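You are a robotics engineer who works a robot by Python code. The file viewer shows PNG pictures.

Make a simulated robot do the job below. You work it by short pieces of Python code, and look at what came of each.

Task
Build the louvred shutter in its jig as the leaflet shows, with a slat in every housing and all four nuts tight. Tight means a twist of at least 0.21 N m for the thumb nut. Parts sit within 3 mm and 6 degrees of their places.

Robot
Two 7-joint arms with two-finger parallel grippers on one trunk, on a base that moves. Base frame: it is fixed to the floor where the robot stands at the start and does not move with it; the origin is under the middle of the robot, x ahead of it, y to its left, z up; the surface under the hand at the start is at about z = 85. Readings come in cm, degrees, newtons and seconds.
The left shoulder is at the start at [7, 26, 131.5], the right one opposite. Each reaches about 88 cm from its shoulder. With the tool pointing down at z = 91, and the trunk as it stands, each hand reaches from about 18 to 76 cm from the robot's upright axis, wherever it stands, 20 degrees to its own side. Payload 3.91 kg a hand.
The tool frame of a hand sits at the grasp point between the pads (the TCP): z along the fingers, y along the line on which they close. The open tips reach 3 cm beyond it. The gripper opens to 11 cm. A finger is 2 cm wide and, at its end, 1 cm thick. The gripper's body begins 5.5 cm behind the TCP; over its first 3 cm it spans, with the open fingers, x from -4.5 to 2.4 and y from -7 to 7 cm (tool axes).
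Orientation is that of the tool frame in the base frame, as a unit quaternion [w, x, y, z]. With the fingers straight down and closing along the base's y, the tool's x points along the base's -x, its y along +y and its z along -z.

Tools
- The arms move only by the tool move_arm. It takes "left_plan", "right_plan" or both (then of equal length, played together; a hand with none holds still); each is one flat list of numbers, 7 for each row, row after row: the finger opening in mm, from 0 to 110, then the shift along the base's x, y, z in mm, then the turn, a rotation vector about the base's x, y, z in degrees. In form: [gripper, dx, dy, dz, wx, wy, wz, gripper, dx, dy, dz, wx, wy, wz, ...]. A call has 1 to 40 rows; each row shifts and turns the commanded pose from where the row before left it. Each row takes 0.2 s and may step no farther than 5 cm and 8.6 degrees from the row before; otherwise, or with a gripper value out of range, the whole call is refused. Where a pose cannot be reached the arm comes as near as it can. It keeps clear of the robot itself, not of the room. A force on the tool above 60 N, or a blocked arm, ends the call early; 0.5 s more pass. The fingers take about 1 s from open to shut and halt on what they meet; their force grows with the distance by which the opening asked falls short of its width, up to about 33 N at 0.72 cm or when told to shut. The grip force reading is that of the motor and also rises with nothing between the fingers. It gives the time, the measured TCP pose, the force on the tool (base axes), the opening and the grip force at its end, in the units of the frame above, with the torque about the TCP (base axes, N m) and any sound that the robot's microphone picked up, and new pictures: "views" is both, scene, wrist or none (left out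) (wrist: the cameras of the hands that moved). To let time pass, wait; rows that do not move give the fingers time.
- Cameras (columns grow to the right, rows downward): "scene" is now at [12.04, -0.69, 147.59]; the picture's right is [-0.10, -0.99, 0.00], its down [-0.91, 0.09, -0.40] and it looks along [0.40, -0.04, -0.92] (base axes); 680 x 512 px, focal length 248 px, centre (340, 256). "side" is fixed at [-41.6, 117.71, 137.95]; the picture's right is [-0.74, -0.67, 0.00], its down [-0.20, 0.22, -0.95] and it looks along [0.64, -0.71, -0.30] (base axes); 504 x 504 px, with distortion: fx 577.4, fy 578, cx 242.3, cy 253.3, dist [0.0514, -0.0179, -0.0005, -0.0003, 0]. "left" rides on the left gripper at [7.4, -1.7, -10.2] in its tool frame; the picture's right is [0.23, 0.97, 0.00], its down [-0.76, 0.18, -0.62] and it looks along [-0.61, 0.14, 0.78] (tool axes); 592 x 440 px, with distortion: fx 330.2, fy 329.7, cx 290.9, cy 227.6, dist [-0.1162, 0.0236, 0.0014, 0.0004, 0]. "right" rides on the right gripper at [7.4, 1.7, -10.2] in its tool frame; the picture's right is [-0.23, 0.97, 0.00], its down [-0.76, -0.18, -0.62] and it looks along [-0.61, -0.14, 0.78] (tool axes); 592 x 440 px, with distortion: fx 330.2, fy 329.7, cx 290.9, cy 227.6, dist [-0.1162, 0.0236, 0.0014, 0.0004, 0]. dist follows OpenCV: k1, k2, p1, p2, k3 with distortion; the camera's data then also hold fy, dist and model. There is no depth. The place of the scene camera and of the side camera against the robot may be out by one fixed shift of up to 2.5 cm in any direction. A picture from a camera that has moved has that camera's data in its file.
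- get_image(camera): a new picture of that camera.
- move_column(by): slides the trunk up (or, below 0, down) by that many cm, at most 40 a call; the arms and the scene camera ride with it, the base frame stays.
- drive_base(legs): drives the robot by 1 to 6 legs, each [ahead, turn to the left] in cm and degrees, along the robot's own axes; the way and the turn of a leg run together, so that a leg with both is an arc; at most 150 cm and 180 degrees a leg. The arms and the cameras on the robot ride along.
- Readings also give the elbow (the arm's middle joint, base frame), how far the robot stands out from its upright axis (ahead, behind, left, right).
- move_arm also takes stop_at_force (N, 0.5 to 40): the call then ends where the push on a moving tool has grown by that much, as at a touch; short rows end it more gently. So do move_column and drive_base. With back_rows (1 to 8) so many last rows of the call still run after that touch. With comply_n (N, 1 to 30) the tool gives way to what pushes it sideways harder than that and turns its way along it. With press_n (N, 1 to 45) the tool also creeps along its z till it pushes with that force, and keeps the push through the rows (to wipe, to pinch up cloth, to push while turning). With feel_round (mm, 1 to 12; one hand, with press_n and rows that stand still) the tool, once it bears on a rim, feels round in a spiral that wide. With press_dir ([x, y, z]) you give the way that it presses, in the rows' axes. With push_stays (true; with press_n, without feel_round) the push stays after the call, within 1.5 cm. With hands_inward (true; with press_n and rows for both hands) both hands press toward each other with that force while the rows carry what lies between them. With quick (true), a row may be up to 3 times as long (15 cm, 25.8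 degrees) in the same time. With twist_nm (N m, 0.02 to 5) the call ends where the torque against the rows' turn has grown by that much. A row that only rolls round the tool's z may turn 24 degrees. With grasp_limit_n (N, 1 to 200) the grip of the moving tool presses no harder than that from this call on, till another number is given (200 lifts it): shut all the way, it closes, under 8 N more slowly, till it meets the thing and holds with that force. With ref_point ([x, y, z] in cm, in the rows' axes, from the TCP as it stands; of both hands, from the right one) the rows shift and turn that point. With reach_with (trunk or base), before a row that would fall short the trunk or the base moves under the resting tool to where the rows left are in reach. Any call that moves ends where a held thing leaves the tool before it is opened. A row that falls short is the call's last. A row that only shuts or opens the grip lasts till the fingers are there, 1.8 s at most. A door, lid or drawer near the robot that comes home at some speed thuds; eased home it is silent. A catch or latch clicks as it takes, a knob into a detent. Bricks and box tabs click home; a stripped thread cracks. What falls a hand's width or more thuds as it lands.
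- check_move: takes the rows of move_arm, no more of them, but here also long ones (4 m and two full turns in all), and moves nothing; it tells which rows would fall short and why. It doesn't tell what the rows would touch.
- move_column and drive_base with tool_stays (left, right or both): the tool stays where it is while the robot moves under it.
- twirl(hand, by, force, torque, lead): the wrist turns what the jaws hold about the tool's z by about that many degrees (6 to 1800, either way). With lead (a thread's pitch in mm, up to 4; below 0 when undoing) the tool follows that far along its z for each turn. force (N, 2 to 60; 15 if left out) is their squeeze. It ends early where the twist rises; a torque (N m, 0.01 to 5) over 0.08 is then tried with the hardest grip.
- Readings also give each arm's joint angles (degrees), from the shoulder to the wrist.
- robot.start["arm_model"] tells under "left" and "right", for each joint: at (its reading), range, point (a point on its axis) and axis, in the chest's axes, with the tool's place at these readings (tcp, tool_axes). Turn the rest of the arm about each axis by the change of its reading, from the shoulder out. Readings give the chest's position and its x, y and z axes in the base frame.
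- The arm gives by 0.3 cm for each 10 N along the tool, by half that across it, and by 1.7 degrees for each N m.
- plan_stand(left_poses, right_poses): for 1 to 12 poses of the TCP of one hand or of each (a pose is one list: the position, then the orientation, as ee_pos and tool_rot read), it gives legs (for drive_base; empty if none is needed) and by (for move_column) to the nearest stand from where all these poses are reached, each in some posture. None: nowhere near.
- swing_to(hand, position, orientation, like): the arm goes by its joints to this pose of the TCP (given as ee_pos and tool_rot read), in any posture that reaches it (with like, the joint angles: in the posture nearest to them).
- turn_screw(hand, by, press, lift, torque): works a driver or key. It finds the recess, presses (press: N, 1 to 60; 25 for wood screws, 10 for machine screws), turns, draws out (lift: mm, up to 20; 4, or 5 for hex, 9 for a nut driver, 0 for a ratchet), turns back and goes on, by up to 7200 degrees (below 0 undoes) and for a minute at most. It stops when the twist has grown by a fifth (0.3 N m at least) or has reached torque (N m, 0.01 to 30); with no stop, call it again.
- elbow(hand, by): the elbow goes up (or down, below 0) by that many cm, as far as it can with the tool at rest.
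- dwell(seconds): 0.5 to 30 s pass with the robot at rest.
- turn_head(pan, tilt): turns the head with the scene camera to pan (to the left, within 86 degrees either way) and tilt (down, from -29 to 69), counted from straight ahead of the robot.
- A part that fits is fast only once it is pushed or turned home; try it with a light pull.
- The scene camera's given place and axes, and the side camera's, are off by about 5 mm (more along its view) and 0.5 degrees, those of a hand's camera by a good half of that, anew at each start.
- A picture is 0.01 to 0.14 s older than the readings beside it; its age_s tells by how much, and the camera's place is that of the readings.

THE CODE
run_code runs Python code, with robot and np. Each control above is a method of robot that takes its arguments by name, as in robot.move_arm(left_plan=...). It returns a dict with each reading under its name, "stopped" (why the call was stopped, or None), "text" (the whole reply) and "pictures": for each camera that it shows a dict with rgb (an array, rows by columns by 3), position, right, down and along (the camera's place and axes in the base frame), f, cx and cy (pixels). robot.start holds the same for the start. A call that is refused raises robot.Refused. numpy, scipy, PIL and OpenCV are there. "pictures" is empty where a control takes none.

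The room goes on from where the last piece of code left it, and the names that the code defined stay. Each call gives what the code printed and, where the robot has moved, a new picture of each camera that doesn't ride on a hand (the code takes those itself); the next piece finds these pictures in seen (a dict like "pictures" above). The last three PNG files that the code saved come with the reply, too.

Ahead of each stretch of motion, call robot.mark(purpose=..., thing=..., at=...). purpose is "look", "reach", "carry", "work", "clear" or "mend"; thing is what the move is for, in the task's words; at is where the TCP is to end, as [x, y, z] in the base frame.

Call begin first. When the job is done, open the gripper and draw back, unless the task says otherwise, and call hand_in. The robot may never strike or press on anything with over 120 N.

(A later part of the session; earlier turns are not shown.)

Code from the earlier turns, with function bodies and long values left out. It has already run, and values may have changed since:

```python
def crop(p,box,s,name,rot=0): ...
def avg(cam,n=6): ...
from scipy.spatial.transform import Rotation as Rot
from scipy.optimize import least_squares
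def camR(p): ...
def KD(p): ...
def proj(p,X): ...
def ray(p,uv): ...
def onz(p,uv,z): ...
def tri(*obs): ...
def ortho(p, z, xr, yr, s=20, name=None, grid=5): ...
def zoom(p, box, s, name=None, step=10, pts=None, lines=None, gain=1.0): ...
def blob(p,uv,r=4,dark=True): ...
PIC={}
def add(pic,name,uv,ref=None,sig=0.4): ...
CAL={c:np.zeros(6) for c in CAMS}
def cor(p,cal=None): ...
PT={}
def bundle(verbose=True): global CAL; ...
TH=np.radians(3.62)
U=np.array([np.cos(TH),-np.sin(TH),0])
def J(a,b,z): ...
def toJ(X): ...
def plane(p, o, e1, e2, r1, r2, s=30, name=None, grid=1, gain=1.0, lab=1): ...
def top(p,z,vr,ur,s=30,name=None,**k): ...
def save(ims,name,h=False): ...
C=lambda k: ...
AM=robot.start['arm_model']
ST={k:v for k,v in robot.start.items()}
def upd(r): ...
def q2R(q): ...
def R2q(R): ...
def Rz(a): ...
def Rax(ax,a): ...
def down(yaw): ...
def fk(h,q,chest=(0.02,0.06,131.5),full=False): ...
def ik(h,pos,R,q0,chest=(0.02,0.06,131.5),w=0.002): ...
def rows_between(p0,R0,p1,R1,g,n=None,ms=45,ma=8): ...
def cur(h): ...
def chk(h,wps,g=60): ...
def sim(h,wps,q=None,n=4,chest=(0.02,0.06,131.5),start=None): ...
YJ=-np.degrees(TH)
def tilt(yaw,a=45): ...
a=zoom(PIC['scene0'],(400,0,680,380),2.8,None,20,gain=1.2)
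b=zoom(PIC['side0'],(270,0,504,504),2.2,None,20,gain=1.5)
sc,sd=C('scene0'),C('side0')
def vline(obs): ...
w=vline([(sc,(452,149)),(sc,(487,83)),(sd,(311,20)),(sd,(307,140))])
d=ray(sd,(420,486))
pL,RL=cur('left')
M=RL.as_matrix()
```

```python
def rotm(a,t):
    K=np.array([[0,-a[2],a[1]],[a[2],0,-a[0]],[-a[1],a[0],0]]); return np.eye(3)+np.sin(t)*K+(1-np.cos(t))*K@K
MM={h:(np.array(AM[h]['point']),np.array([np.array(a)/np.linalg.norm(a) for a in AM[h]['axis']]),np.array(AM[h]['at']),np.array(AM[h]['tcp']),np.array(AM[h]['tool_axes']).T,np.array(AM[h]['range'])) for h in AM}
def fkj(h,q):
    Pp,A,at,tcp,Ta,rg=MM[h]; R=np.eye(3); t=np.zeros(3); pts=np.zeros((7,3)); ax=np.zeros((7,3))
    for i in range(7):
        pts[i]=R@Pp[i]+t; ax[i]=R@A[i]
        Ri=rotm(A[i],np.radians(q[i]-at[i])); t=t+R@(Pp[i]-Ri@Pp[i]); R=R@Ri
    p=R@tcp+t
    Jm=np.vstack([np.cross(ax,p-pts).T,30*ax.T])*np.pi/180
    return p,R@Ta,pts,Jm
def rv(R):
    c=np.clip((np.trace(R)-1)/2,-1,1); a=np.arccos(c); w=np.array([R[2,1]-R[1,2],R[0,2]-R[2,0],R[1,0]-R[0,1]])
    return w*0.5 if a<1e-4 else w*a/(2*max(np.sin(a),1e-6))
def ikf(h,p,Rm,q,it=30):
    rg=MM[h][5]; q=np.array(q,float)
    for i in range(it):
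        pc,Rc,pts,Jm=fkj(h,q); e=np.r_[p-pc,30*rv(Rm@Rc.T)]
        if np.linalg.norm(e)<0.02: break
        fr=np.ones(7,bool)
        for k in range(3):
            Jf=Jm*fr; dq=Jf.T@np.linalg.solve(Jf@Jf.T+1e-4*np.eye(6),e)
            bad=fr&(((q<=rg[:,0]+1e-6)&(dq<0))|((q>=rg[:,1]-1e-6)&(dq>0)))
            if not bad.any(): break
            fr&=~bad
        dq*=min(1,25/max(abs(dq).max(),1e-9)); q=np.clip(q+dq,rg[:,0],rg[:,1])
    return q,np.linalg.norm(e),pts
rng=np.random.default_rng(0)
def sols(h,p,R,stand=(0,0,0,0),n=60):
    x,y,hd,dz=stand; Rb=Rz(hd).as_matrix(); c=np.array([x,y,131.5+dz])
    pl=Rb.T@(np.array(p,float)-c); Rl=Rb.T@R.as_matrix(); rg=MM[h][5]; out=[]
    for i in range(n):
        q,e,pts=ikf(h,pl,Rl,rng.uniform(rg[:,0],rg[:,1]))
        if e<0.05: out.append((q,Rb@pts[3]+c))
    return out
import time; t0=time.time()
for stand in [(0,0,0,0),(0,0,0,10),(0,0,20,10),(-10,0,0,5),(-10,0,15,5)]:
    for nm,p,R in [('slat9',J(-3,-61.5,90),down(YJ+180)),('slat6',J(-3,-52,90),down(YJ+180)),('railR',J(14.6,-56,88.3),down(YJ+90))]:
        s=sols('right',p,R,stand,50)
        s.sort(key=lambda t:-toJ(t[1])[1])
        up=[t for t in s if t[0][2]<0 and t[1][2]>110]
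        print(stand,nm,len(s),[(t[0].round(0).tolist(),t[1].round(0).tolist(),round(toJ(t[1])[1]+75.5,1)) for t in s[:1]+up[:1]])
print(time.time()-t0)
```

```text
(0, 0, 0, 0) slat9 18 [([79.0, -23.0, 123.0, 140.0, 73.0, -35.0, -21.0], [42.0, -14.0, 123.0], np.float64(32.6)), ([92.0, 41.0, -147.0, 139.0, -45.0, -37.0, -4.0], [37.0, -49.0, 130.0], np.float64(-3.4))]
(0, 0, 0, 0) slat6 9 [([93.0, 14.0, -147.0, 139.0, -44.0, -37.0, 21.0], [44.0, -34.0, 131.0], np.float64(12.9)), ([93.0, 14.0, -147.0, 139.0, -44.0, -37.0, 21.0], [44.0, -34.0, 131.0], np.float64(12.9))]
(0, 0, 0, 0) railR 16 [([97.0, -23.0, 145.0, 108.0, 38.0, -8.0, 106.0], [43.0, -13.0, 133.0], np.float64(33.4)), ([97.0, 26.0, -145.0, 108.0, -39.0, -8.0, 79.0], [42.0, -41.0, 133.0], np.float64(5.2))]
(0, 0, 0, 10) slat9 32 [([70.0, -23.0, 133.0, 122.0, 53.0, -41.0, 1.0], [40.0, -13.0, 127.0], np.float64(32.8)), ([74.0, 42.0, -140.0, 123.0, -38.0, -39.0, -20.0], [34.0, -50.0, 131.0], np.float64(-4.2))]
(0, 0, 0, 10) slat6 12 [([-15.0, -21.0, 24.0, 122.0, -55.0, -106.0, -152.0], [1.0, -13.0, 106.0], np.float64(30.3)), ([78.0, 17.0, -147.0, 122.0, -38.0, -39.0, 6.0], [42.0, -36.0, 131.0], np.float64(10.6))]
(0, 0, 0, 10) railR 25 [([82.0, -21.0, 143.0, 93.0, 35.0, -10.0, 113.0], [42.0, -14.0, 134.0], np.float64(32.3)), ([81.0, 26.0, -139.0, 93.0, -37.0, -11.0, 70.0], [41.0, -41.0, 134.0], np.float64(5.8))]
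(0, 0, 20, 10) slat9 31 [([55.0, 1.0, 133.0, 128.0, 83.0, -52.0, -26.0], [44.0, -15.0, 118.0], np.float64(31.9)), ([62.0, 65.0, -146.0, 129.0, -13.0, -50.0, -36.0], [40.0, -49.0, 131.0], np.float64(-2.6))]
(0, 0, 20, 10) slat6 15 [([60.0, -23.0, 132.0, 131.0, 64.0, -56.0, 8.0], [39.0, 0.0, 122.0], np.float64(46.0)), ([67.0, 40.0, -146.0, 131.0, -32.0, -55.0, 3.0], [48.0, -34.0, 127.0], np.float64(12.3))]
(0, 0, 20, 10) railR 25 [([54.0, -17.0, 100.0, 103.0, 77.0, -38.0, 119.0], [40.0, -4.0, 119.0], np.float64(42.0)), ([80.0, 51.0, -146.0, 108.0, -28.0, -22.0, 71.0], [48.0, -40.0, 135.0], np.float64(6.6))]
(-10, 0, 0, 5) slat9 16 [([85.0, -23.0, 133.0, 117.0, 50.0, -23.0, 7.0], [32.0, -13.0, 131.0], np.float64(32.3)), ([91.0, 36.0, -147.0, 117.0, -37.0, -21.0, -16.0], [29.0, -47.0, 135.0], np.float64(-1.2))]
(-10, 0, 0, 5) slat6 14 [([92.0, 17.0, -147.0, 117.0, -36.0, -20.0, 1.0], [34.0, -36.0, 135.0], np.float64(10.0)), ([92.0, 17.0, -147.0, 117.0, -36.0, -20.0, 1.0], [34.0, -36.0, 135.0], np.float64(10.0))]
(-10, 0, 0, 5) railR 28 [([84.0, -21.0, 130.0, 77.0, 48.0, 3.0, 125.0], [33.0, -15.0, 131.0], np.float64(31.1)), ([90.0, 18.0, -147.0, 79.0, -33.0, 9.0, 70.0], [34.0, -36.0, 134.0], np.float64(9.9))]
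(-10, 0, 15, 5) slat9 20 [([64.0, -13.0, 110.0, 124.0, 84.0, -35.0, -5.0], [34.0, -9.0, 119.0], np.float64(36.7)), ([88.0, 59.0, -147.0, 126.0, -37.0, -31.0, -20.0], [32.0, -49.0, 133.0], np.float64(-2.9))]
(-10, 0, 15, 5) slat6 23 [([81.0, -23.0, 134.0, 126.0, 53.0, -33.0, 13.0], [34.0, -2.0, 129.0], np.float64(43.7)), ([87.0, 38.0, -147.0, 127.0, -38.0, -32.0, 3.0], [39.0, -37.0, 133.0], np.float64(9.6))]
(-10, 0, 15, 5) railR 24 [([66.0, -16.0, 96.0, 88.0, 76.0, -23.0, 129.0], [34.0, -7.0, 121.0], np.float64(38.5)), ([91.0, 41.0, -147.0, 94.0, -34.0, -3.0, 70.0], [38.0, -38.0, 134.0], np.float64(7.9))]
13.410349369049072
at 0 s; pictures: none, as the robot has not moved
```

```python
def bfk(h,Q):
    Pp,A,at,tcp,Ta,rg=MM[h]; N=len(Q); R=np.tile(np.eye(3),(N,1,1)); t=np.zeros((N,3)); pts=np.zeros((N,7,3)); ax=np.zeros((N,7,3))
    for i in range(7):
        pts[:,i]=R@Pp[i]+t; ax[:,i]=R@A[i]; a=A[i]
        K=np.array([[0,-a[2],a[1]],[a[2],0,-a[0]],[-a[1],a[0],0]]); th=np.radians(Q[:,i]-at[i])[:,None,None]
        Ri=np.eye(3)+np.sin(th)*K+(1-np.cos(th))*(K@K)
        t=t+np.einsum('nij,nj->ni',R,Pp[i]-Ri@Pp[i]); R=R@Ri
    p=R@tcp+t
    Jm=np.concatenate([np.cross(ax,p[:,None]-pts),30*ax],2).transpose(0,2,1)*np.pi/180
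    return p,R@Ta,pts,Jm
def bik(h,Pt,Rt,Q,it=40,margin=2):
    rg=MM[h][5]+np.array([margin,-margin]); Q=np.clip(Q,rg[:,0],rg[:,1])
    for i in range(it+1):
        p,R,pts,Jm=bfk(h,Q); e=np.concatenate([Pt-p,30*Rot.from_matrix(Rt@R.transpose(0,2,1)).as_rotvec()],1)
        if i==it: break
        fr=np.ones(Q.shape,bool)
        for k in range(2):
            Jf=Jm*fr[:,None]; dq=(Jf.transpose(0,2,1)@np.linalg.solve(Jf@Jf.transpose(0,2,1)+1e-4*np.eye(6),e[...,None]))[...,0]
            fr&=~(((Q<=rg[:,0]+1e-6)&(dq<0))|((Q>=rg[:,1]-1e-6)&(dq>0)))
        dq*=np.minimum(1,25/np.maximum(abs(dq).max(1),1e-9))[:,None]; Q=np.clip(Q+dq,rg[:,0],rg[:,1])
    return Q,np.linalg.norm(e,axis=1),pts
def table(h,stands,poses,seeds,filt=None):
    Pt=[];Rt=[];Q=[]
    for x,y,hd,dz in stands:
        Rb=Rz(hd).as_matrix(); c=np.array([x,y,131.5+dz])
        for nm,p,R in poses:
            for s in seeds: Pt.append(Rb.T@(p-c)); Rt.append(Rb.T@R.as_matrix()); Q.append(s)
    Q,e,pts=bik(h,np.array(Pt),np.array(Rt),np.array(Q,float))
    sh=(len(stands),len(poses),len(seeds))
    Q=Q.reshape(sh+(7,)); e=e.reshape(sh); el=pts[:,3].reshape(sh+(3,))
    for i,(x,y,hd,dz) in enumerate(stands): el[i]=el[i]@Rz(hd).as_matrix().T+[x,y,131.5+dz]
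    return Q,e,el
def slatpick(k,yaw): return ('p%d'%k,J(-3,-33-3.17*k,90),down(yaw))
def slatput(k,yaw,d=2.0): return ('i%d'%k,J(0,13.3-3.2*k-d*.707,88.5+d*.707),tilt(yaw))
stands=[(x,0,hd,dz) for x in(0,-12) for hd in(0,-12,-25,-38) for dz in(-5,3,11)]
for yaw in (YJ,YJ+180):
    poses=[slatpick(0,yaw),slatpick(5,yaw),slatpick(9,yaw),slatput(0,yaw),slatput(5,yaw),slatput(9,yaw),slatput(9,yaw,8)]
    seeds=[[a,b,c,100,-50,-20,d] for a,b,c in[(90,30,-130),(60,40,-90),(30,20,-40)] for d in(-100,0,100)]
    Q,e,el=table('left',stands,poses,seeds)
    print('LEFT yaw',yaw,[p[0] for p in poses])
    for i,s in enumerate(stands): print(s,(e[i]<0.1).sum(1),e[i].min(1).round(1))
```

```text
LEFT yaw -3.6199999999999997 ['p0', 'p5', 'p9', 'i0', 'i5', 'i9', 'i9']
(0, 0, 0, -5) [3 0 0 0 3 0 0] [ 0.   4.6 13.1  3.9  0.   1.7  3.8]
(0, 0, 0, 3) [3 0 0 0 0 0 0] [ 0.   0.8 11.1  2.4  0.4  2.1  4.5]
(0, 0, 0, 11) [4 0 0 2 0 0 0] [ 0.   0.5 10.9  0.   1.1  2.1  4.7]
(0, 0, -12, -5) [3 0 0 0 3 3 3] [0.  0.7 8.6 6.6 0.  0.  0. ]
(0, 0, -12, 3) [3 4 0 0 0 3 3] [0.  0.  7.4 3.2 0.5 0.  0. ]
(0, 0, -12, 11) [4 4 0 5 0 3 3] [0.  0.  7.  0.  0.4 0.  0. ]
(0, 0, -25, -5) [3 3 0 0 0 3 3] [0.  0.  2.6 2.1 0.7 0.  0. ]
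(0, 0, -25, 3) [3 3 0 2 0 3 3] [0.  0.  2.1 0.  0.7 0.  0. ]
(0, 0, -25, 11) [4 4 0 5 3 3 3] [0.  0.  2.1 0.  0.  0.  0. ]
(0, 0, -38, -5) [0 4 4 0 0 4 4] [2.1 0.  0.  0.7 3.5 0.  0. ]
(0, 0, -38, 3) [4 4 5 2 0 4 4] [0.  0.  0.  0.  0.5 0.  0. ]
(0, 0, -38, 11) [5 5 6 6 4 4 4] [0. 0. 0. 0. 0. 0. 0.]
(-12, 0, 0, -5) [3 0 0 0 0 0 0] [ 0.   4.4 13.4  0.8  0.7  1.2  3.1]
(-12, 0, 0, 3) [3 0 0 5 0 0 0] [ 0.   4.1 13.9  0.   2.1  2.6  5.5]
(-12, 0, 0, 11) [9 0 0 6 0 0 0] [ 0.   4.3 14.5  0.   0.6  2.2  4.8]
(-12, 0, -12, -5) [3 3 0 0 3 3 3] [0.  0.  7.2 3.1 0.  0.  0. ]
(-12, 0, -12, 3) [3 4 0 0 3 3 3] [0.  0.  8.4 1.8 0.  0.  0. ]
(-12, 0, -12, 11) [9 6 0 6 0 0 0] [ 0.   0.  10.3  0.   1.   1.1  0.3]
(-12, 0, -25, -5) [3 3 3 0 0 3 3] [0.  0.  0.  4.9 0.7 0.  0. ]
(-12, 0, -25, 3) [3 4 0 1 3 3 3] [0.  0.  0.6 0.  0.  0.  0. ]
(-12, 0, -25, 11) [4 4 0 2 3 3 3] [0.  0.  1.2 0.  0.  0.  0. ]
(-12, 0, -38, -5) [4 4 4 0 0 4 4] [0.  0.  0.  2.4 3.  0.  0. ]
(-12, 0, -38, 3) [4 4 5 2 4 4 4] [0. 0. 0. 0. 0. 0. 0.]
(-12, 0, -38, 11) [5 5 9 5 4 4 4] [0. 0. 0. 0. 0. 0. 0.]
LEFT yaw 176.38 ['p0', 'p5', 'p9', 'i0', 'i5', 'i9', 'i9']
(0, 0, 0, -5) [9 0 0 0 8 0 0] [ 0.   5.5 14.5  3.9  0.   1.7  3.8]
(0, 0, 0, 3) [9 0 0 0 0 0 0] [ 0.   4.6 11.1  2.   0.4  2.1  4.5]
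(0, 0, 0, 11) [9 0 0 9 0 0 0] [ 0.   0.5 10.7  0.   1.1  2.1  4.7]
(0, 0, -12, -5) [9 0 0 0 9 9 9] [0.  0.7 8.9 6.6 0.  0.  0. ]
(0, 0, -12, 3) [9 0 0 0 0 9 9] [0.  0.1 7.2 3.2 0.5 0.  0. ]
(0, 0, -12, 11) [9 9 0 9 0 9 9] [0.  0.  6.9 0.  0.4 0.  0. ]
(0, 0, -25, -5) [9 9 0 0 0 9 9] [ 0.   0.   2.6 11.1  0.7  0.   0. ]
(0, 0, -25, 3) [9 9 0 0 0 9 9] [0.  0.  2.1 2.7 0.7 0.  0. ]
(0, 0, -25, 11) [9 9 0 9 9 9 9] [0. 0. 2. 0. 0. 0. 0.]
(0, 0, -38, -5) [0 9 9 0 0 9 9] [2.1 0.  0.  7.6 3.5 0.  0. ]
(0, 0, -38, 3) [9 9 9 0 0 9 9] [0.  0.  0.  0.3 0.5 0.  0. ]
(0, 0, -38, 11) [9 9 9 9 9 9 9] [0. 0. 0. 0. 0. 0. 0.]
(-12, 0, 0, -5) [9 0 0 8 8 0 0] [ 0.   3.8 16.5  0.   0.   0.7  3. ]
(-12, 0, 0, 3) [9 0 0 9 8 0 0] [ 0.   8.5 25.2  0.   0.   1.2  3.6]
(-12, 0, 0, 11) [9 0 0 9 8 0 0] [ 0.   4.1 14.1  0.   0.   1.8  3.9]
(-12, 0, -12, -5) [9 9 0 0 9 9 9] [0.  0.  6.9 2.3 0.  0.  0. ]
(-12, 0, -12, 3) [9 9 0 9 9 9 9] [ 0.   0.  13.6  0.   0.   0.   0. ]
(-12, 0, -12, 11) [9 9 0 9 9 9 9] [0.  0.  8.4 0.  0.  0.  0. ]
(-12, 0, -25, -5) [9 9 9 0 0 9 9] [0.  0.  0.  4.5 0.7 0.  0. ]
(-12, 0, -25, 3) [9 9 0 9 9 9 9] [0.  0.  0.6 0.  0.  0.  0. ]
(-12, 0, -25, 11) [9 9 0 9 9 9 9] [0. 0. 1. 0. 0. 0. 0.]
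(-12, 0, -38, -5) [9 9 9 0 0 9 9] [0.  0.  0.  4.6 3.  0.  0. ]
(-12, 0, -38, 3) [9 9 9 9 9 9 9] [0. 0. 0. 0. 0. 0. 0.]
(-12, 0, -38, 11) [9 9 9 9 9 9 9] [0. 0. 0. 0. 0. 0. 0.]
at 0 s; pictures: none, as the robot has not moved
```

```python
stands=[(x,0,hd,dz) for x in(0,-12) for hd in(0,15,30,45,60) for dz in(0,11)]
yaw=YJ+180
poses=[slatpick(0,yaw),slatpick(5,yaw),slatpick(7,yaw),slatpick(9,yaw),('rR',J(14.6,-56,88.3),down(YJ+90)),slatput(0,yaw),slatput(3,yaw),slatput(9,yaw)]
rg=MM['right'][5]
seeds=[list(rng.uniform(rg[:,0],rg[:,1])*[1,1,1,0,1,.7,.3]+[0,0,0,100,0,0,0]) for i in range(70)]
Q,e,el=table('right',stands,poses,seeds)
cl=toJ(el.reshape(-1,3))[:,1].reshape(e.shape)+75.5
print([p[0] for p in poses])
for i,s in enumerate(stands):
    o=[]
    for nm,m in [('out',(Q[i,...,2]<-45)&(Q[i,...,0]>20)),('low',(abs(Q[i,...,2])<75)&(Q[i,...,0]<45)&(el[i,...,2]>97)),('in',Q[i,...,2]>75)]:
        ok=(e[i]<0.1)&m
        o.append(nm+' '+' '.join('%3.0f'%cl[i,j][ok[j]].max() if ok[j].any() else '  -' for j in range(len(poses))))
    print('%-18s'%str(s),' | '.join(o))
```

```text
['p0', 'p5', 'p7', 'p9', 'rR', 'i0', 'i3', 'i9']
(0, 0, 0, 0)       out  36  17   7  -4   4   -  36  29 | low   -   -   -   -   -   -  35  18 | in   -   -   -  31   -   -   -   -
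(0, 0, 0, 11)      out  33  14   5  -3   7   -   -  26 | low  32  29  30   2  23   -   -  32 | in   -   -   -  32  32   -   -   -
(0, 0, 15, 0)      out  42   -   -   -   1  46  46  31 | low   -   -   -   -   -  44  38  18 | in   -   -   -   -  42   -   -   -
(0, 0, 15, 11)     out  37  17   6  -3   7   -  45  29 | low  32  26   3  21  28   -  38  30 | in   -   -  42  35  41   -   -   -
(0, 0, 30, 0)      out  49   -   -   -   1  55  53  33 | low   -   -   -   -  -2  45  36  17 | in   -   -   -   -  42   -   -   -
(0, 0, 30, 11)     out  43  18   7   1   7  55  50  32 | low  28   5  16  24  31  45  39  33 | in   -  50  38  -5  43   -   -   -
(0, 0, 45, 0)      out   -   -   -   -   5  61  57  34 | low   -   -   -   -  19  47  40  19 | in   -   -   -   -  39   -   -   -
(0, 0, 45, 11)     out  49  19  14   -  12  61  55  37 | low  26  24  26  27  33  46  40  32 | in   -   7  51  44  43   -   -   -
(0, 0, 60, 0)      out   -   -   -   -  18  67  61   - | low   -   -   -   -  26  51  41  24 | in   -   -   -  12  36   -   -  21
(0, 0, 60, 11)     out  54   -   -   -  24  66  59  42 | low  22  16  16  15  19  48  41  31 | in  22  19  50  44  44   -   -  23
(-12, 0, 0, 0)     out  30  13   5  -2   9   -   -  26 | low   -   -   -   -  22   -   -  27 | in   -   -   -  31  31   -   -   -
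(-12, 0, 0, 11)    out  29  13   6   0  12   -   -  26 | low  31  30  29  27  25   -   -  29 | in   -   -   -  31  28   -   -   -
(-12, 0, 15, 0)    out  32  13   4  -4   7   -  43  27 | low   -   -   -  -9   -   -  40  24 | in   -   -  42  36  38   -   -   -
(-12, 0, 15, 11)   out  32  14   6  -1  10   -  43  27 | low  34  32  32   5  20   -  40  28 | in   -   -  42  37  36   -   -   -
(-12, 0, 30, 0)    out  35  12   2  -6   4  52  46  29 | low   -   -  -2   7   0  48  43  19 | in   -  49  40  32  41   -   -   -
(-12, 0, 30, 11)   out  35  15   7   1  10  51  46  30 | low  34  30  -1  -4  27  49  43  27 | in   -  50  44  37  39   -   -  53
(-12, 0, 45, 0)    out  38   -   5   3   6  56  50  30 | low   -   -  15  14  24  51  37  20 | in  65   -  34  27  42   -   -   -
(-12, 0, 45, 11)   out  37  17  11   8  12  55  50  34 | low  30  17  21  22   8  50  42  28 | in  64  50  42  34  42   -   -   -
(-12, 0, 60, 0)    out   -  18  17   1  18  60  52  33 | low   -  22  22  20  31  47  38  23 | in   -  21  24  21  42  75  74  21
(-12, 0, 60, 11)   out  40  25  23   -  22  60  54  39 | low  32  27  25  25  27  53  41  30 | in  67  53  19  42  43  73  72  21
at 0 s; pictures: none, as the robot has not moved
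```

```python
stands=[(x,y,hd,dz) for x,y in[(0,20),(0,28),(4,24),(4,32),(0,36)] for hd in(0,-12) for dz in(-8,2,11)]
yaw=YJ+180
poses=[slatpick(0,yaw),slatpick(5,yaw),slatpick(9,yaw),('rR',J(14.6,-56,88.3),down(YJ+90)),('rRput',J(0,-20.3,89),down(YJ+180)),slatput(0,yaw),slatput(9,yaw),('ns',J(20,-16,88),down(YJ+90)),('N4',np.array([53,-15,88]),down(YJ+90)),('sRn',J(-11.45,-20.3,93),down(YJ+90))]
seeds=[[a,b,c,100,-60,-10,0] for a,b,c in[(90,30,-140),(100,10,-90),(80,50,-120),(60,40,-90),(50,60,-70),(70,0,-100),(60,80,-100)]]
Q,e,el=table('right',stands,poses,seeds)
cl=toJ(el.reshape(-1,3))[:,1].reshape(e.shape)+75.5
posesL=[('s2',J(27,2.5,88.3),down(YJ-90)),('s2put',J(-11.45,0,89),down(YJ-270)),('s2up',J(-11.45,0,96),down(YJ-270)),('rL',J(16.2,30.5,88.3),down(YJ+180)),('rLput',J(0,20.3,89),down(YJ+180)),('fs',J(37.1,3.7,87.7),down(YJ-90)),('N1',J(41,30,88),down(YJ-90)),('sLn',J(-11.45,20.3,93),down(YJ-90))]
QL,eL,elL=table('left',stands,posesL,seeds)
print([p[0] for p in poses],[p[0] for p in posesL])
for i,s in enumerate(stands):
    ok=(e[i]<0.1)
    print('%-17s'%str(s),' '.join('%2.0f-%2.0f'%(cl[i,j][ok[j]].min(),cl[i,j][ok[j]].max()) if ok[j].any() else '  x  ' for j in range(len(poses))),'|',eL[i].min(1).round(1))
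```

```text
['p0', 'p5', 'p9', 'rR', 'rRput', 'i0', 'i9', 'ns', 'N4', 'sRn'] ['s2', 's2put', 's2up', 'rL', 'rLput', 'fs', 'N1', 'sLn']
(0, 20, 0, -8)      x     x    0- 0  6- 8 36-39 46-52 16-18 38-39 16-17   x   | [0.  2.  4.7 0.  0.  3.5 9.2 7.3]
(0, 20, 0, 2)     21-26  5- 8  1- 1  8-10 34-39 44-47 16-19 39-40 17-19 48-54 | [ 0.   0.   0.5  0.   0.   6.4 11.2  1.5]
(0, 20, 0, 11)    19-26  6-10  2- 4 11-12 32-38 45-48 18-21 41-43 21-22 41-44 | [ 0.   0.   0.   0.   0.   6.3 13.8  0. ]
(0, 20, -12, -8)  21-24  5- 8  0- 1  8-10 33-36 45-48 16-17 40-41 19-20   x   | [ 0.   5.6  8.6  0.   0.9  0.   3.3 10.4]
(0, 20, -12, 2)   20-24  6- 9  1- 2 10-12 33-36 45-46 17-19 43-43 21-22 40-47 | [0.  0.  3.8 0.  0.  0.  5.3 3.6]
(0, 20, -12, 11)  19-24  7-11  3- 5 14-15 32-37 47-48 19-21 49-49 26-26 36-39 | [0.  0.  0.  0.  0.  1.2 8.2 0. ]
(0, 28, 0, -8)      x    9- 9  8- 8 13-14 35-38 46-51 17-18 38-39 20-22   x   | [0.  0.  0.  0.  0.  5.7 8.  7.5]
(0, 28, 0, 2)     19-24 10-11  8- 8 14-16 33-38 45-47 18-20 39-41 22-24   x   | [ 0.   0.   0.   0.   0.   4.6 10.6  1.7]
(0, 28, 0, 11)    20-25 11-14 10-11 18-19 32-38 45-48 21-23 42-44 26-27 38-43 | [ 0.   0.   0.   0.   0.   9.3 13.4  0. ]
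(0, 28, -12, -8)  20-23  9-11  7- 8 15-16 33-36 45-52 18-19 41-42 23-25   x   | [ 0.   0.9  3.4  0.   1.3  0.   1.  11.5]
(0, 28, -12, 2)   20-24 10-12  8- 9 17-18 32-36 45-46 19-21 43-44 26-27 39-49 | [0.  0.  0.  0.  0.  2.4 4.3 4.6]
(0, 28, -12, 11)  20-25 12-15 10-11 21-22 32-37 46-48 22-24 47-48 32-33 35-38 | [0.  0.  0.  0.  0.  3.2 7.5 0. ]
(4, 24, 0, -8)      x     x    4- 5  8- 9 50-50 47-57 16-21 37-38 16-17   x   | [ 0.   2.   4.5  0.   0.4  0.   3.7 10.6]
(4, 24, 0, 2)     21-28  6- 8  4- 4  9-11 36-41 44-48 16-19 37-39 17-19   x   | [0.  0.  0.5 0.  0.  0.  6.2 4. ]
(4, 24, 0, 11)    19-25  8-10  6- 6 12-14 32-39 44-48 19-21 39-41 20-22 46-48 | [0.  0.  0.  0.  0.  4.7 9.3 0. ]
(4, 24, -12, -8)    x    6- 8  3- 4  9-11 35-39 46-52 16-17 38-39 18-20   x   | [ 0.   4.9  7.7  0.   4.2  0.   0.  13.9]
(4, 24, -12, 2)   20-24  7- 9  4- 4 11-12 33-37 44-46 17-19 40-41 20-21 47-51 | [0.  0.  3.2 0.  0.  0.  0.  6. ]
(4, 24, -12, 11)  19-24  8-11  5- 6 14-15 32-37 45-47 19-21 43-44 24-25 39-41 | [0.  0.  0.  0.  0.  0.  3.8 0. ]
(4, 32, 0, -8)      x   12-12 12-13 15-16   x   47-56 17-19 37-39 21-22   x   | [0.  1.3 1.3 0.  0.  2.2 3.2 9.2]
(4, 32, 0, 2)     19-23 13-13 12-12 17-18 34-39 45-47 19-21 38-40 22-24   x   | [0.  0.  1.  0.  0.  3.2 5.9 3.1]
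(4, 32, 0, 11)    20-24 14-15 13-14 19-21 32-38 44-48 22-24 40-42 26-27 41-45 | [0.  0.  0.  0.  0.  7.2 9.5 0. ]
(4, 32, -12, -8)    x   12-13 11-11 16-18 33-37 46-53 18-19 39-40 23-25   x   | [ 0.   0.4  2.   0.   3.6  0.   0.  13.1]
(4, 32, -12, 2)   20-23 13-14 12-12 18-19 32-37 45-46 20-21 41-42 26-27   x   | [0.  0.  0.1 0.  0.  0.  0.  5.9]
(4, 32, -12, 11)  21-25 14-16 13-14 22-22 32-37 45-47 23-24 43-45 30-30 35-39 | [0.  0.  0.  0.  0.  2.  3.5 0. ]
(0, 36, 0, -8)      x   16-16 16-16 21-21 33-37 46-49 20-21 39-41 26-27   x   | [1.4 0.5 0.4 0.  0.  6.3 8.7 5.6]
(0, 36, 0, 2)     21-24 17-17 16-16 22-23 32-37 45-47 22-24 41-43 28-30   x   | [ 0.3  0.   0.3  0.   0.   8.9 11.   0. ]
(0, 36, 0, 11)    22-26 18-19 18-19 27-27 32-38 45-48 25-27 44-45 33-33 33-38 | [ 5.   0.   0.   0.   0.  12.2 14.   0. ]
(0, 36, -12, -8)  21-24 16-17 15-16 23-24 32-36 45-49 21-22 42-43 30-31   x   | [0.  0.  0.  0.  0.  3.  1.5 9.1]
(0, 36, -12, 2)   22-25 17-18 16-17 26-26 32-37 45-46 23-24 44-45 33-34 42-42 | [0.  0.  0.  0.  0.  2.9 4.4 3.1]
(0, 36, -12, 11)  24-27 18-20 18-19 32-35 33-38 47-48 26-27 49-49 41-43 32-35 | [0.  0.  0.  0.  0.  6.9 7.7 0. ]
at 0 s; pictures: none, as the robot has not moved
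```

```python
zoom(PIC['side0'],(100,380,504,504),3.8,'a.png',20,gain=2.0)
print('table corner',onz(sd,(178,431),84.5),toJ(onz(sd,(178,431),84.5)))
for z in (78,81): print('leg',onz(sd,(181,441),z),onz(sd,(197,440),z))
print('leg R',onz(sd,(463,290),81))
pp=[[*J(-3,-61.5,90),*R2q(down(YJ+180))],[*slatput(0,YJ+180)[1],*R2q(slatput(0,YJ+180)[2])],[*J(14.6,-56,88.3),*R2q(down(YJ+90))]]
pl=[[*p,*R2q(R)] for n,p,R in posesL]
r=robot.plan_stand(left_poses=[[float(x) for x in p] for p in pl],right_poses=[[float(x) for x in p] for p in pp]); print(r['text'])
```

```text
table corner [17.90238074 66.67212767 84.5       ] [-18.50783589  35.74997128  84.5       ]
leg [22.60307918 62.05967566 78.        ] [20.7674208  60.06746212 78.        ]
leg [19.40368947 64.83277173 81.        ] [17.65947188 62.93979755 81.        ]
leg R [ 12.22351817 -31.24381429  81.        ]
legs: [[0.0, 56.3], [27.04, 0.0], [0.0, -71.3]]
by: 10.0
at 0 s; pictures: scene, side, a.png
```

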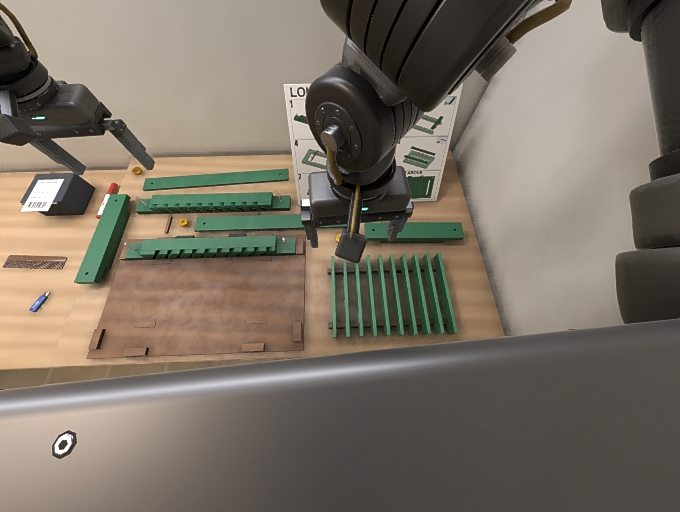

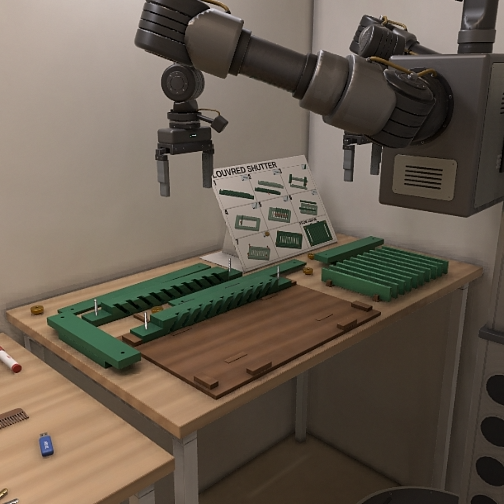

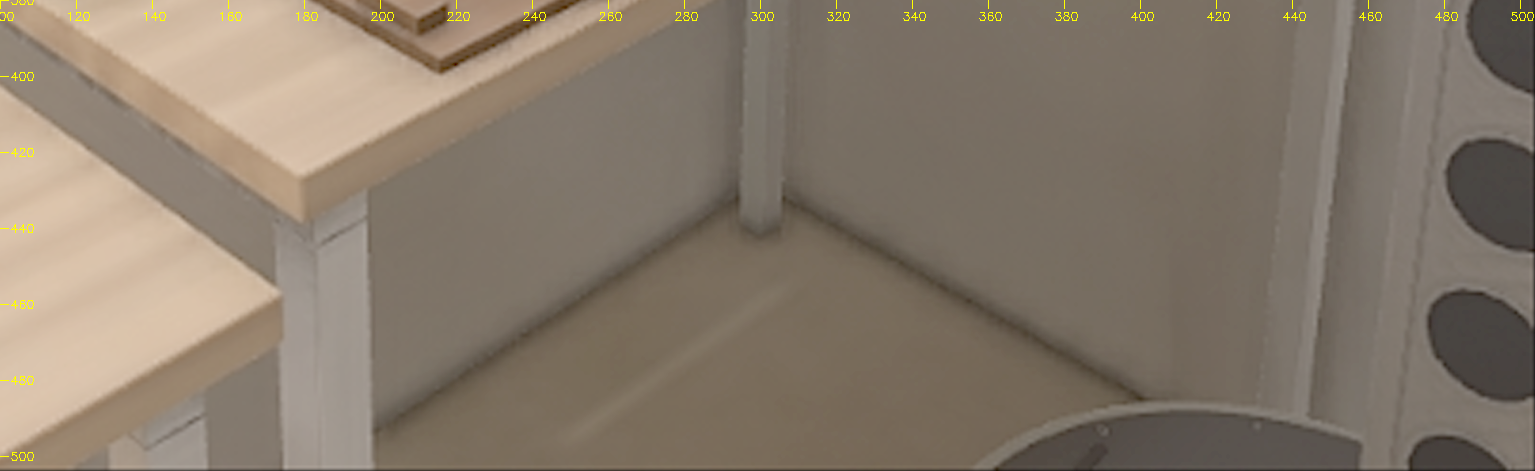

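```python
uvs=[(357,503),(368,496),(380,491),(400,486.5),(420,486),(440,488.5),(458,493)]
for z in (10,15,20,25,30,35):
    X=np.array([onz(sd,uv,z) for uv in uvs]); print(z,np.hypot(X[:,0],X[:,1]).round(1),X[[0,3,6],:2].round(0).tolist())
stands=[(x,y,hd,dz) for x,y in[(4,30),(7,29),(6,31)] for hd in(-8,-15,-22) for dz in(-12,-4,4,11)]
Q,e,el=table('right',stands,poses,seeds)
cl=toJ(el.reshape(-1,3))[:,1].reshape(e.shape)+75.5
QL,eL,elL=table('left',stands,posesL,seeds)
print([p[0] for p in poses],[p[0] for p in posesL])
for i,s in enumerate(stands):
    ok=(e[i]<0.1)
    print('%-17s'%str(s),' '.join('%2.0f-%2.0f'%(cl[i,j][ok[j]].min(),cl[i,j][ok[j]].max()) if ok[j].any() else '  x  ' for j in range(len(poses))),'|',eL[i].min(1).round(1))
```

```text
10 [35.4 37.1 38.6 40.6 41.8 42.5 42.8] [[31.0, -16.0], [25.0, -32.0], [10.0, -42.0]]
15 [30.6 31.9 32.9 34.4 35.4 36.  36.3] [[29.0, -11.0], [23.0, -26.0], [8.0, -35.0]]
20 [26.4 26.9 27.5 28.4 29.  29.5 29.8] [[26.0, -6.0], [20.0, -20.0], [6.0, -29.0]]
25 [22.9 22.6 22.4 22.5 22.7 22.9 23.3] [[23.0, -1.0], [17.0, -14.0], [4.0, -23.0]]
30 [20.6 19.3 18.2 17.  16.5 16.4 16.8] [[20.0, 5.0], [15.0, -9.0], [2.0, -17.0]]
35 [19.9 17.5 15.3 12.4 10.6  9.9 10.5] [[17.0, 10.0], [12.0, -3.0], [0.0, -10.0]]
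['p0', 'p5', 'p9', 'rR', 'rRput', 'i0', 'i9', 'ns', 'N4', 'sRn'] ['s2', 's2put', 's2up', 'rL', 'rLput', 'fs', 'N1', 'sLn']
(4, 30, -8, -12)    x   10-10  9- 9 14-15   x   47-58 17-19 38-39 20-22   x   | [ 0.   1.7  3.   0.   4.4  0.   0.  14.5]
(4, 30, -8, -4)     x   10-11  9- 9 14-15 34-38 45-51 18-19 38-40 21-23   x   | [ 0.   0.   1.4  0.   0.4  0.   0.  10. ]
(4, 30, -8, 4)    19-23 11-12 10-10 16-17 33-38 44-46 19-21 40-41 23-25   x   | [0.  0.  0.  0.  0.  0.  2.5 3.8]
(4, 30, -8, 11)   20-24 12-14 11-12 19-20 32-37 45-47 21-23 42-43 26-27 38-42 | [0.  0.  0.  0.  0.  3.1 5.4 0. ]
(4, 30, -15, -12)   x   10-12  9- 9 15-16 33-38 46-56 17-18 39-40 22-24   x   | [ 0.   3.3  4.8  0.   6.8  0.   0.  16.8]
(4, 30, -15, -4)  19-23 10-12  9-10 16-17 33-36 45-50 18-19 40-41 24-25   x   | [ 0.   0.   3.   0.   2.5  0.   0.  11.8]
(4, 30, -15, 4)   20-23 11-13 10-10 18-19 32-37 45-46 20-21 42-43 26-27 41-48 | [0. 0. 0. 0. 0. 0. 0. 5.]
(4, 30, -15, 11)  20-24 13-15 11-12 21-21 32-37 46-47 22-23 44-46 30-30 35-38 | [0.  0.  0.  0.  0.  0.  1.9 0. ]
(4, 30, -22, -12) 20-23 11-13  9-11 17-18 32-35 45-51 18-20 41-42 25-26   x   | [ 0.   5.   6.6  0.   9.1  0.   0.  19. ]
(4, 30, -22, -4)  20-23 11-13 10-11 18-19 33-35 45-51 19-21 42-43 27-27   x   | [ 0.   1.1  4.6  0.   4.3  0.   0.  13. ]
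(4, 30, -22, 4)   20-24 12-14 11-12 20-21 32-36 45-46 21-22 44-45 30-30 37-43 | [0.  0.  0.5 0.  0.  0.  0.  5.9]
(4, 30, -22, 11)  21-25 14-16 12-13 24-25 32-36 46-48 23-24 48-49 36-39 33-36 | [0.  0.  0.  0.  0.  0.  0.  4.1]
(7, 29, -8, -12)    x     x    9- 9 12-13   x   48-54   x   37-38 18-20   x   | [ 0.   3.8  5.4  0.   6.8  0.   0.  16.8]
(7, 29, -8, -4)     x    9- 9  9- 9 12-13 37-43 46-56 17-18 37-39 19-20   x   | [ 0.   1.7  3.5  0.   2.5  0.   0.  11.8]
(7, 29, -8, 4)    19-23 10-11  9- 9 14-15 34-39 44-46 18-20 38-40 21-22   x   | [0.  0.  1.5 0.  0.  0.  0.  5. ]
(7, 29, -8, 11)   19-24 11-13 10-10 16-17 32-38 45-47 20-22 40-42 23-25 43-46 | [0.  0.  0.  0.  0.  0.  2.4 0. ]
(7, 29, -15, -12)   x    9-10  8- 8 13-14 44-48 47-52 17-22 38-39 20-21   x   | [ 0.   5.   6.8  0.   9.2  0.   0.  19. ]
(7, 29, -15, -4)    x    9-10  8- 8 13-14 34-38 45-54 17-18 38-40 21-22   x   | [ 0.   1.8  4.7  0.   4.4  0.   0.  13.2]
(7, 29, -15, 4)   19-23 10-11  9- 9 15-16 33-37 44-46 19-20 40-41 23-24   x   | [0.  0.  1.6 0.  0.  0.  0.  5.6]
(7, 29, -15, 11)  20-24 12-13 10-10 18-18 32-37 45-47 21-22 42-43 26-27 38-41 | [0.  0.  0.  0.  0.  0.  0.  0.6]
(7, 29, -22, -12)   x    9-12  8- 9 14-16 33-44 46-50 17-20 39-40 22-23   x   | [ 0.   6.4  8.1  0.  11.3  0.   0.  20.8]
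(7, 29, -22, -4)  20-23 10-12  8- 9 15-16 33-36 45-50 18-19 40-41 23-24   x   | [ 0.   2.5  6.   0.   6.   0.   0.  13.6]
(7, 29, -22, 4)   20-23 11-13  9-10 17-18 32-36 45-46 20-21 42-43 26-26 40-46 | [0.  0.  2.  0.  0.  0.  0.  5.8]
(7, 29, -22, 11)  20-24 12-14 10-11 20-21 32-36 46-47 22-23 45-46 30-30 36-38 | [0. 0. 0. 0. 0. 0. 0. 0.]
(6, 31, -8, -12)    x   11-11 11-11 14-15   x   48-59   x   37-39 20-21   x   | [ 0.   2.3  3.7  0.   5.6  0.   0.  15.4]
(6, 31, -8, -4)     x   11-11 10-11 14-15 35-39 45-54 18-19 38-39 21-22   x   | [ 0.   1.3  2.1  0.   1.5  0.   0.  10.8]
(6, 31, -8, 4)    19-23 12-12 11-11 16-17 33-38 44-46 19-21 39-41 23-24   x   | [0.  0.  1.1 0.  0.  0.  0.  4.4]
(6, 31, -8, 11)   20-24 13-14 12-12 18-19 32-38 45-47 21-23 41-43 26-27 40-43 | [0.  0.  0.  0.  0.  1.8 3.1 0. ]
(6, 31, -15, -12)   x   11-12 10-10 15-16 36-45 47-57 17-20 38-40 22-23   x   | [ 0.   3.3  4.6  0.   8.1  0.   0.  17.8]
(6, 31, -15, -4)  19-23 11-12 10-10 16-17 34-37 45-54 18-19 39-40 23-24   x   | [ 0.   1.1  3.   0.   3.6  0.   0.  12.5]
(6, 31, -15, 4)   20-23 12-13 11-11 17-18 32-37 44-46 20-21 41-42 25-26   x   | [0.  0.  0.9 0.  0.  0.  0.  5.6]
(6, 31, -15, 11)  20-24 13-15 12-13 20-21 32-37 45-47 22-23 43-44 28-29 36-39 | [0.  0.  0.  0.  0.  0.  0.  0.3]
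(6, 31, -22, -12) 27-27 11-13 10-11 17-18 33-38 46-52 18-19 40-41 24-25   x   | [ 0.   4.7  6.2  0.  10.4  0.   0.  19.9]
(6, 31, -22, -4)  20-23 12-13 10-11 18-19 33-36 45-52 19-20 41-42 25-26   x   | [ 0.   1.3  4.4  0.   5.3  0.   0.  13.5]
(6, 31, -22, 4)   20-23 13-14 11-12 20-20 32-36 45-46 21-22 43-44 28-29 38-44 | [0.  0.  1.1 0.  0.  0.  0.  7. ]
(6, 31, -22, 11)  21-24 14-16 13-13 23-24 32-36 46-47 23-24 46-47 33-34 34-37 | [0. 0. 0. 0. 0. 0. 0. 0.]
at 0 s; pictures: none, as the robot has not moved
```

```python
robot.mark(purpose="look",thing="floor and room to the left, before driving in front of the jig",at=ST['left_ee_pos'])
r=upd(robot.turn_head(pan=84,tilt=42)); print(r['text'])
```

```text
clock: 2.0
left_ee_pos: [49.05, 34.22, 116.3]
left_tool_rot: [0.0, 0.0, 1.0, -0.001]
left_contact_force: [-0.2, 0.0, -0.7]
left_wrist_torque: [0.02, 0.02, 0.01]
left_gripper_width: 10.99
left_finger_force: 0.0
left_joint angles: [118.9, 46.2, -111.2, 109.6, -83.6, 18.5, 150.8]
left_elbow: [32.28, 51.19, 144.37]
right_ee_pos: [31.0, -6.19, 116.0]
right_tool_rot: [0.001, -0.001, 1.0, 0.001]
right_contact_force: [0.4, 0.6, -0.9]
right_wrist_torque: [-0.01, 0.02, 0.0]
right_gripper_width: 11.02
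right_finger_force: 0.0
right_joint angles: [110.4, 6.6, -83.4, 139.1, -79.9, 19.7, -134.5]
right_elbow: [42.37, -27.18, 145.03]
trunk travel left (down, up): [-82.5, 11.5]
robot x, y, heading: [0.19, 0.11, -0.1]
stands out: [54.2, 28.4, 59.0, 34.8]
chest position: [0.02, 0.06, 131.5]
chest axes: [[1.0, 0.0, -0.0002], [0.0, 1.0, -0.0002], [0.0002, 0.0002, 1.0]]
head pan, tilt: [83.8, 42.0]
at 2 s; pictures: scene, side
```

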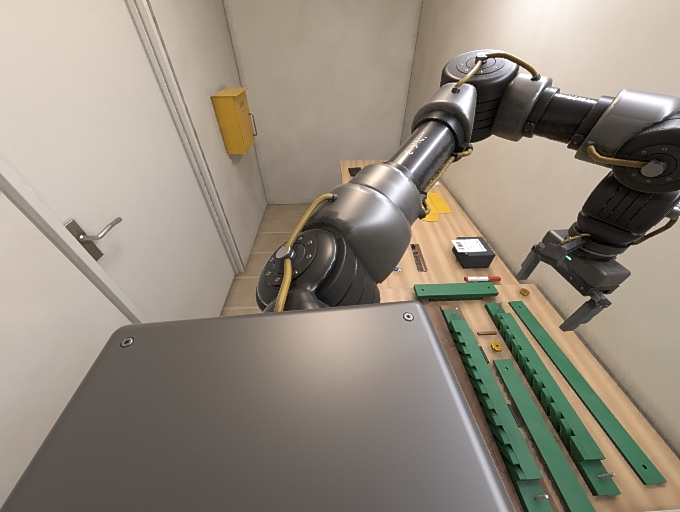

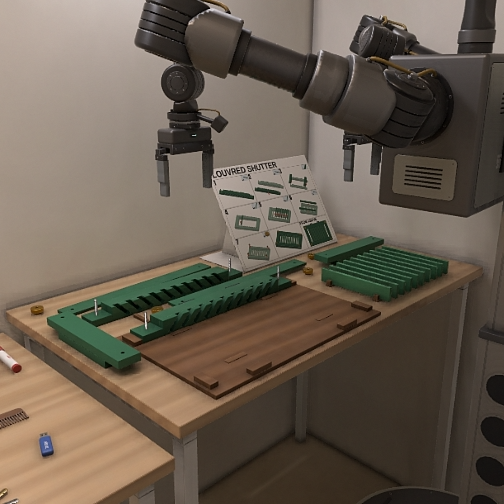

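```python
p=avg('scene',4); print({k:v for k,v in p.items() if k!='rgb'})
PIC['scene1']=dict(p,cam='scene')
print('shift base',C('scene0')['position']-PIC['scene0']['position'])
q=dict(p); q['position']=p['position']+C('scene0')['position']-PIC['scene0']['position']
for uv in [(268,204),(245,268),(235,277),(222,308)]: print(onz(q,uv,0).round(1),toJ(onz(q,uv,0)).round(1))
print('N2',proj(q,PT['N2']),proj(C('scene1'),PT['N2']),blob(p,(496,346),2))
def onu(p,uv,u):
    d=ray(p,uv); return p['position']+d*((u-toJ(p['position'])[0])/(d@U))
uw=toJ(onz(q,(235,277),0))[0]
print('handle',onu(q,(83,237),uw),onu(q,(120,219),uw+6),'box',onu(q,(211,96),uw),onu(q,(228,154),uw))
zoom(p,(0,0,450,340),3,'a.png',20);
```

```text
{'position': array([  6.15,  10.45, 151.37]), 'right': array([ 0.9942, -0.1072, -0.0002]), 'down': array([-0.0718, -0.6651, -0.7433]), 'along': array([ 0.0796,  0.7391, -0.6689]), 'f': 248.1, 'cx': 340.0, 'cy': 256.0, 'age_s': 0.117}
shift base [ 0.54009154 -2.11061188  0.6270953 ]
[-50.7 277.8   0. ] [-100.4  242.1    0. ]
[-59.  169.7   0. ] [-101.8  133.7    0. ]
[-65.4 159.6   0. ] [-107.6  123.2    0. ]
[-68.6 128.3   0. ] [-108.7   91.8    0. ]
N2 [498.81090868 344.47947691] [496.9267669  354.20617333] (np.float64(496.81), np.float64(345.41))
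handle [-70.35957222  81.82629561 102.10471129] [-63.74095818  91.41481103 102.34200384] box [-61.50633407 221.76498216 118.95838522] [-61.52928256 221.40224697  79.05288544]
at 2 s; pictures: a.png
```

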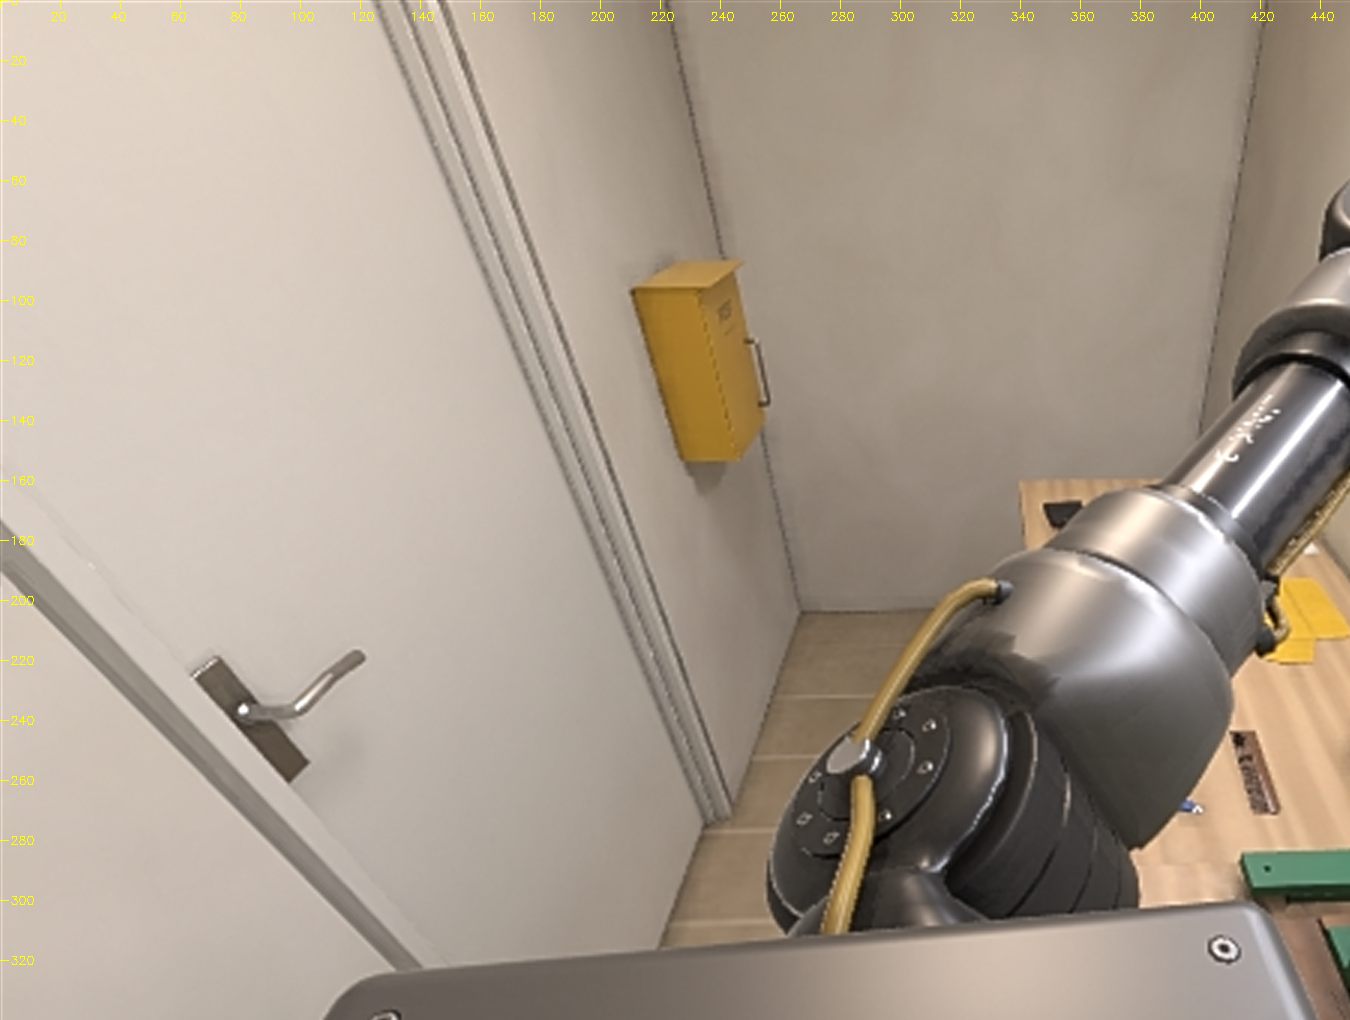

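```python
def show(r,h=None):
    for k,v in r.items():
        if k in('pictures','text'): continue
        if h and k.startswith({'left':'right_','right':'left_'}[h]): continue
        if k in('chest axes','stands out','head pan, tilt') and h: continue
        print(k,':',v,end=' | ')
    print()
robot.mark(purpose="reach",thing="stand in front of the jig, for the second stile",at=[61,55,127])
upd(robot.turn_head(pan=6,tilt=67))
r=upd(robot.move_column(by=11)); print(r['stopped'])
r=upd(robot.drive_base(legs=[[0,82],[35.4,0],[0,-97]])); print(r['text'])
```

```text
None
clock: 19.8
left_ee_pos: [62.59, 55.32, 127.26]
left_tool_rot: [-0.001, 0.127, 0.992, 0.0]
left_contact_force: [0.4, 0.2, -0.2]
left_wrist_torque: [-0.04, -0.02, 0.0]
left_gripper_width: 10.99
left_finger_force: 0.0
left_joint angles: [119.2, 46.1, -111.4, 109.5, -83.6, 18.8, 150.7]
left_elbow: [50.57, 75.94, 155.23]
right_ee_pos: [34.94, 20.56, 127.0]
right_tool_rot: [-0.001, 0.127, 0.992, 0.0]
right_contact_force: [1.3, 0.0, -0.2]
right_wrist_torque: [0.02, 0.04, 0.01]
right_gripper_width: 11.02
right_finger_force: 0.0
right_joint angles: [110.6, 6.7, -83.2, 139.1, -79.9, 20.1, -134.5]
right_elbow: [40.72, -2.84, 156.08]
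trunk travel left (down, up): [-93.3, 0.7]
robot x, y, heading: [6.44, 34.49, -14.3]
stands out: [54.2, 28.4, 59.0, 34.8]
chest position: [6.51, 34.37, 142.22]
chest axes: [[0.9682, -0.2503, -0.0002], [0.2503, 0.9682, -0.0002], [0.0002, 0.0001, 1.0]]
head pan, tilt: [6.1, 67.1]
stops so far: 1
stopped in leg 3: the robot was blocked (the scanner: something stands in the base's way); the commanded pose is now the measured one
at 20 s; pictures: scene, side
```

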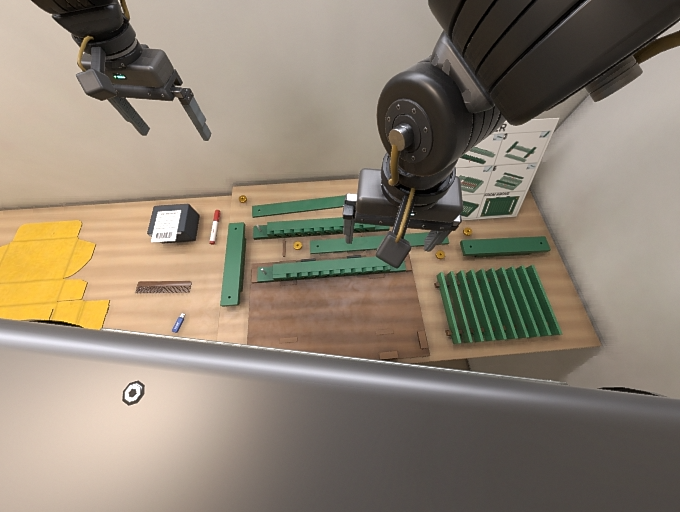

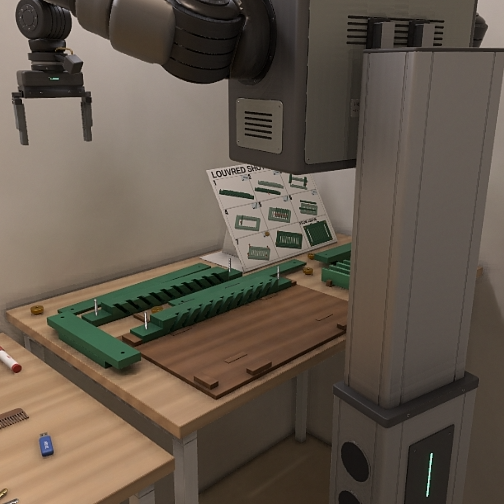

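```python
CAMS=['scene','side','left','right','sceneB']
CAL['sceneB']=np.zeros(6)
PRI={'scene':[1.5]*3+[.4]*3,'side':[1.2]*3+[.4]*3,'left':[.2]*3+[.25]*3,'right':[.2]*3+[.25]*3,'sceneB':[1.5]*3+[.4]*3}
def snap(cam,key,n=4):
    p=avg(cam,n); p['cam']='sceneB' if cam=='scene' else cam
    if cam in('left','right'): p['tcp']=cur(cam)
    PIC[key]=p; return cor(p)
for c in ['scene','left','right']: snap(c,c+'2',6)
sh=Rz(-14.5).apply(C('scene0')['position']-PIC['scene0']['position'])
CAL['sceneB']=np.r_[camR(PIC['scene2'])@sh,CAL['scene'][3:]]
PT['N4']=onz(C('right0'),blob(PIC['right0'],(247.7,222.7),3),85.9)
pts=list(PT.values())
zoom(C('scene2'),(200,110,600,370),3.9,'a.png',20,pts=pts)
zoom(C('left2'),(0,0,592,320),2.6,'b.png',20,pts=pts)
zoom(C('right2'),(0,0,592,320),2.6,'c.png',20,pts=pts);
```

```text
at 20 s; pictures: a.png, b.png, c.png
```

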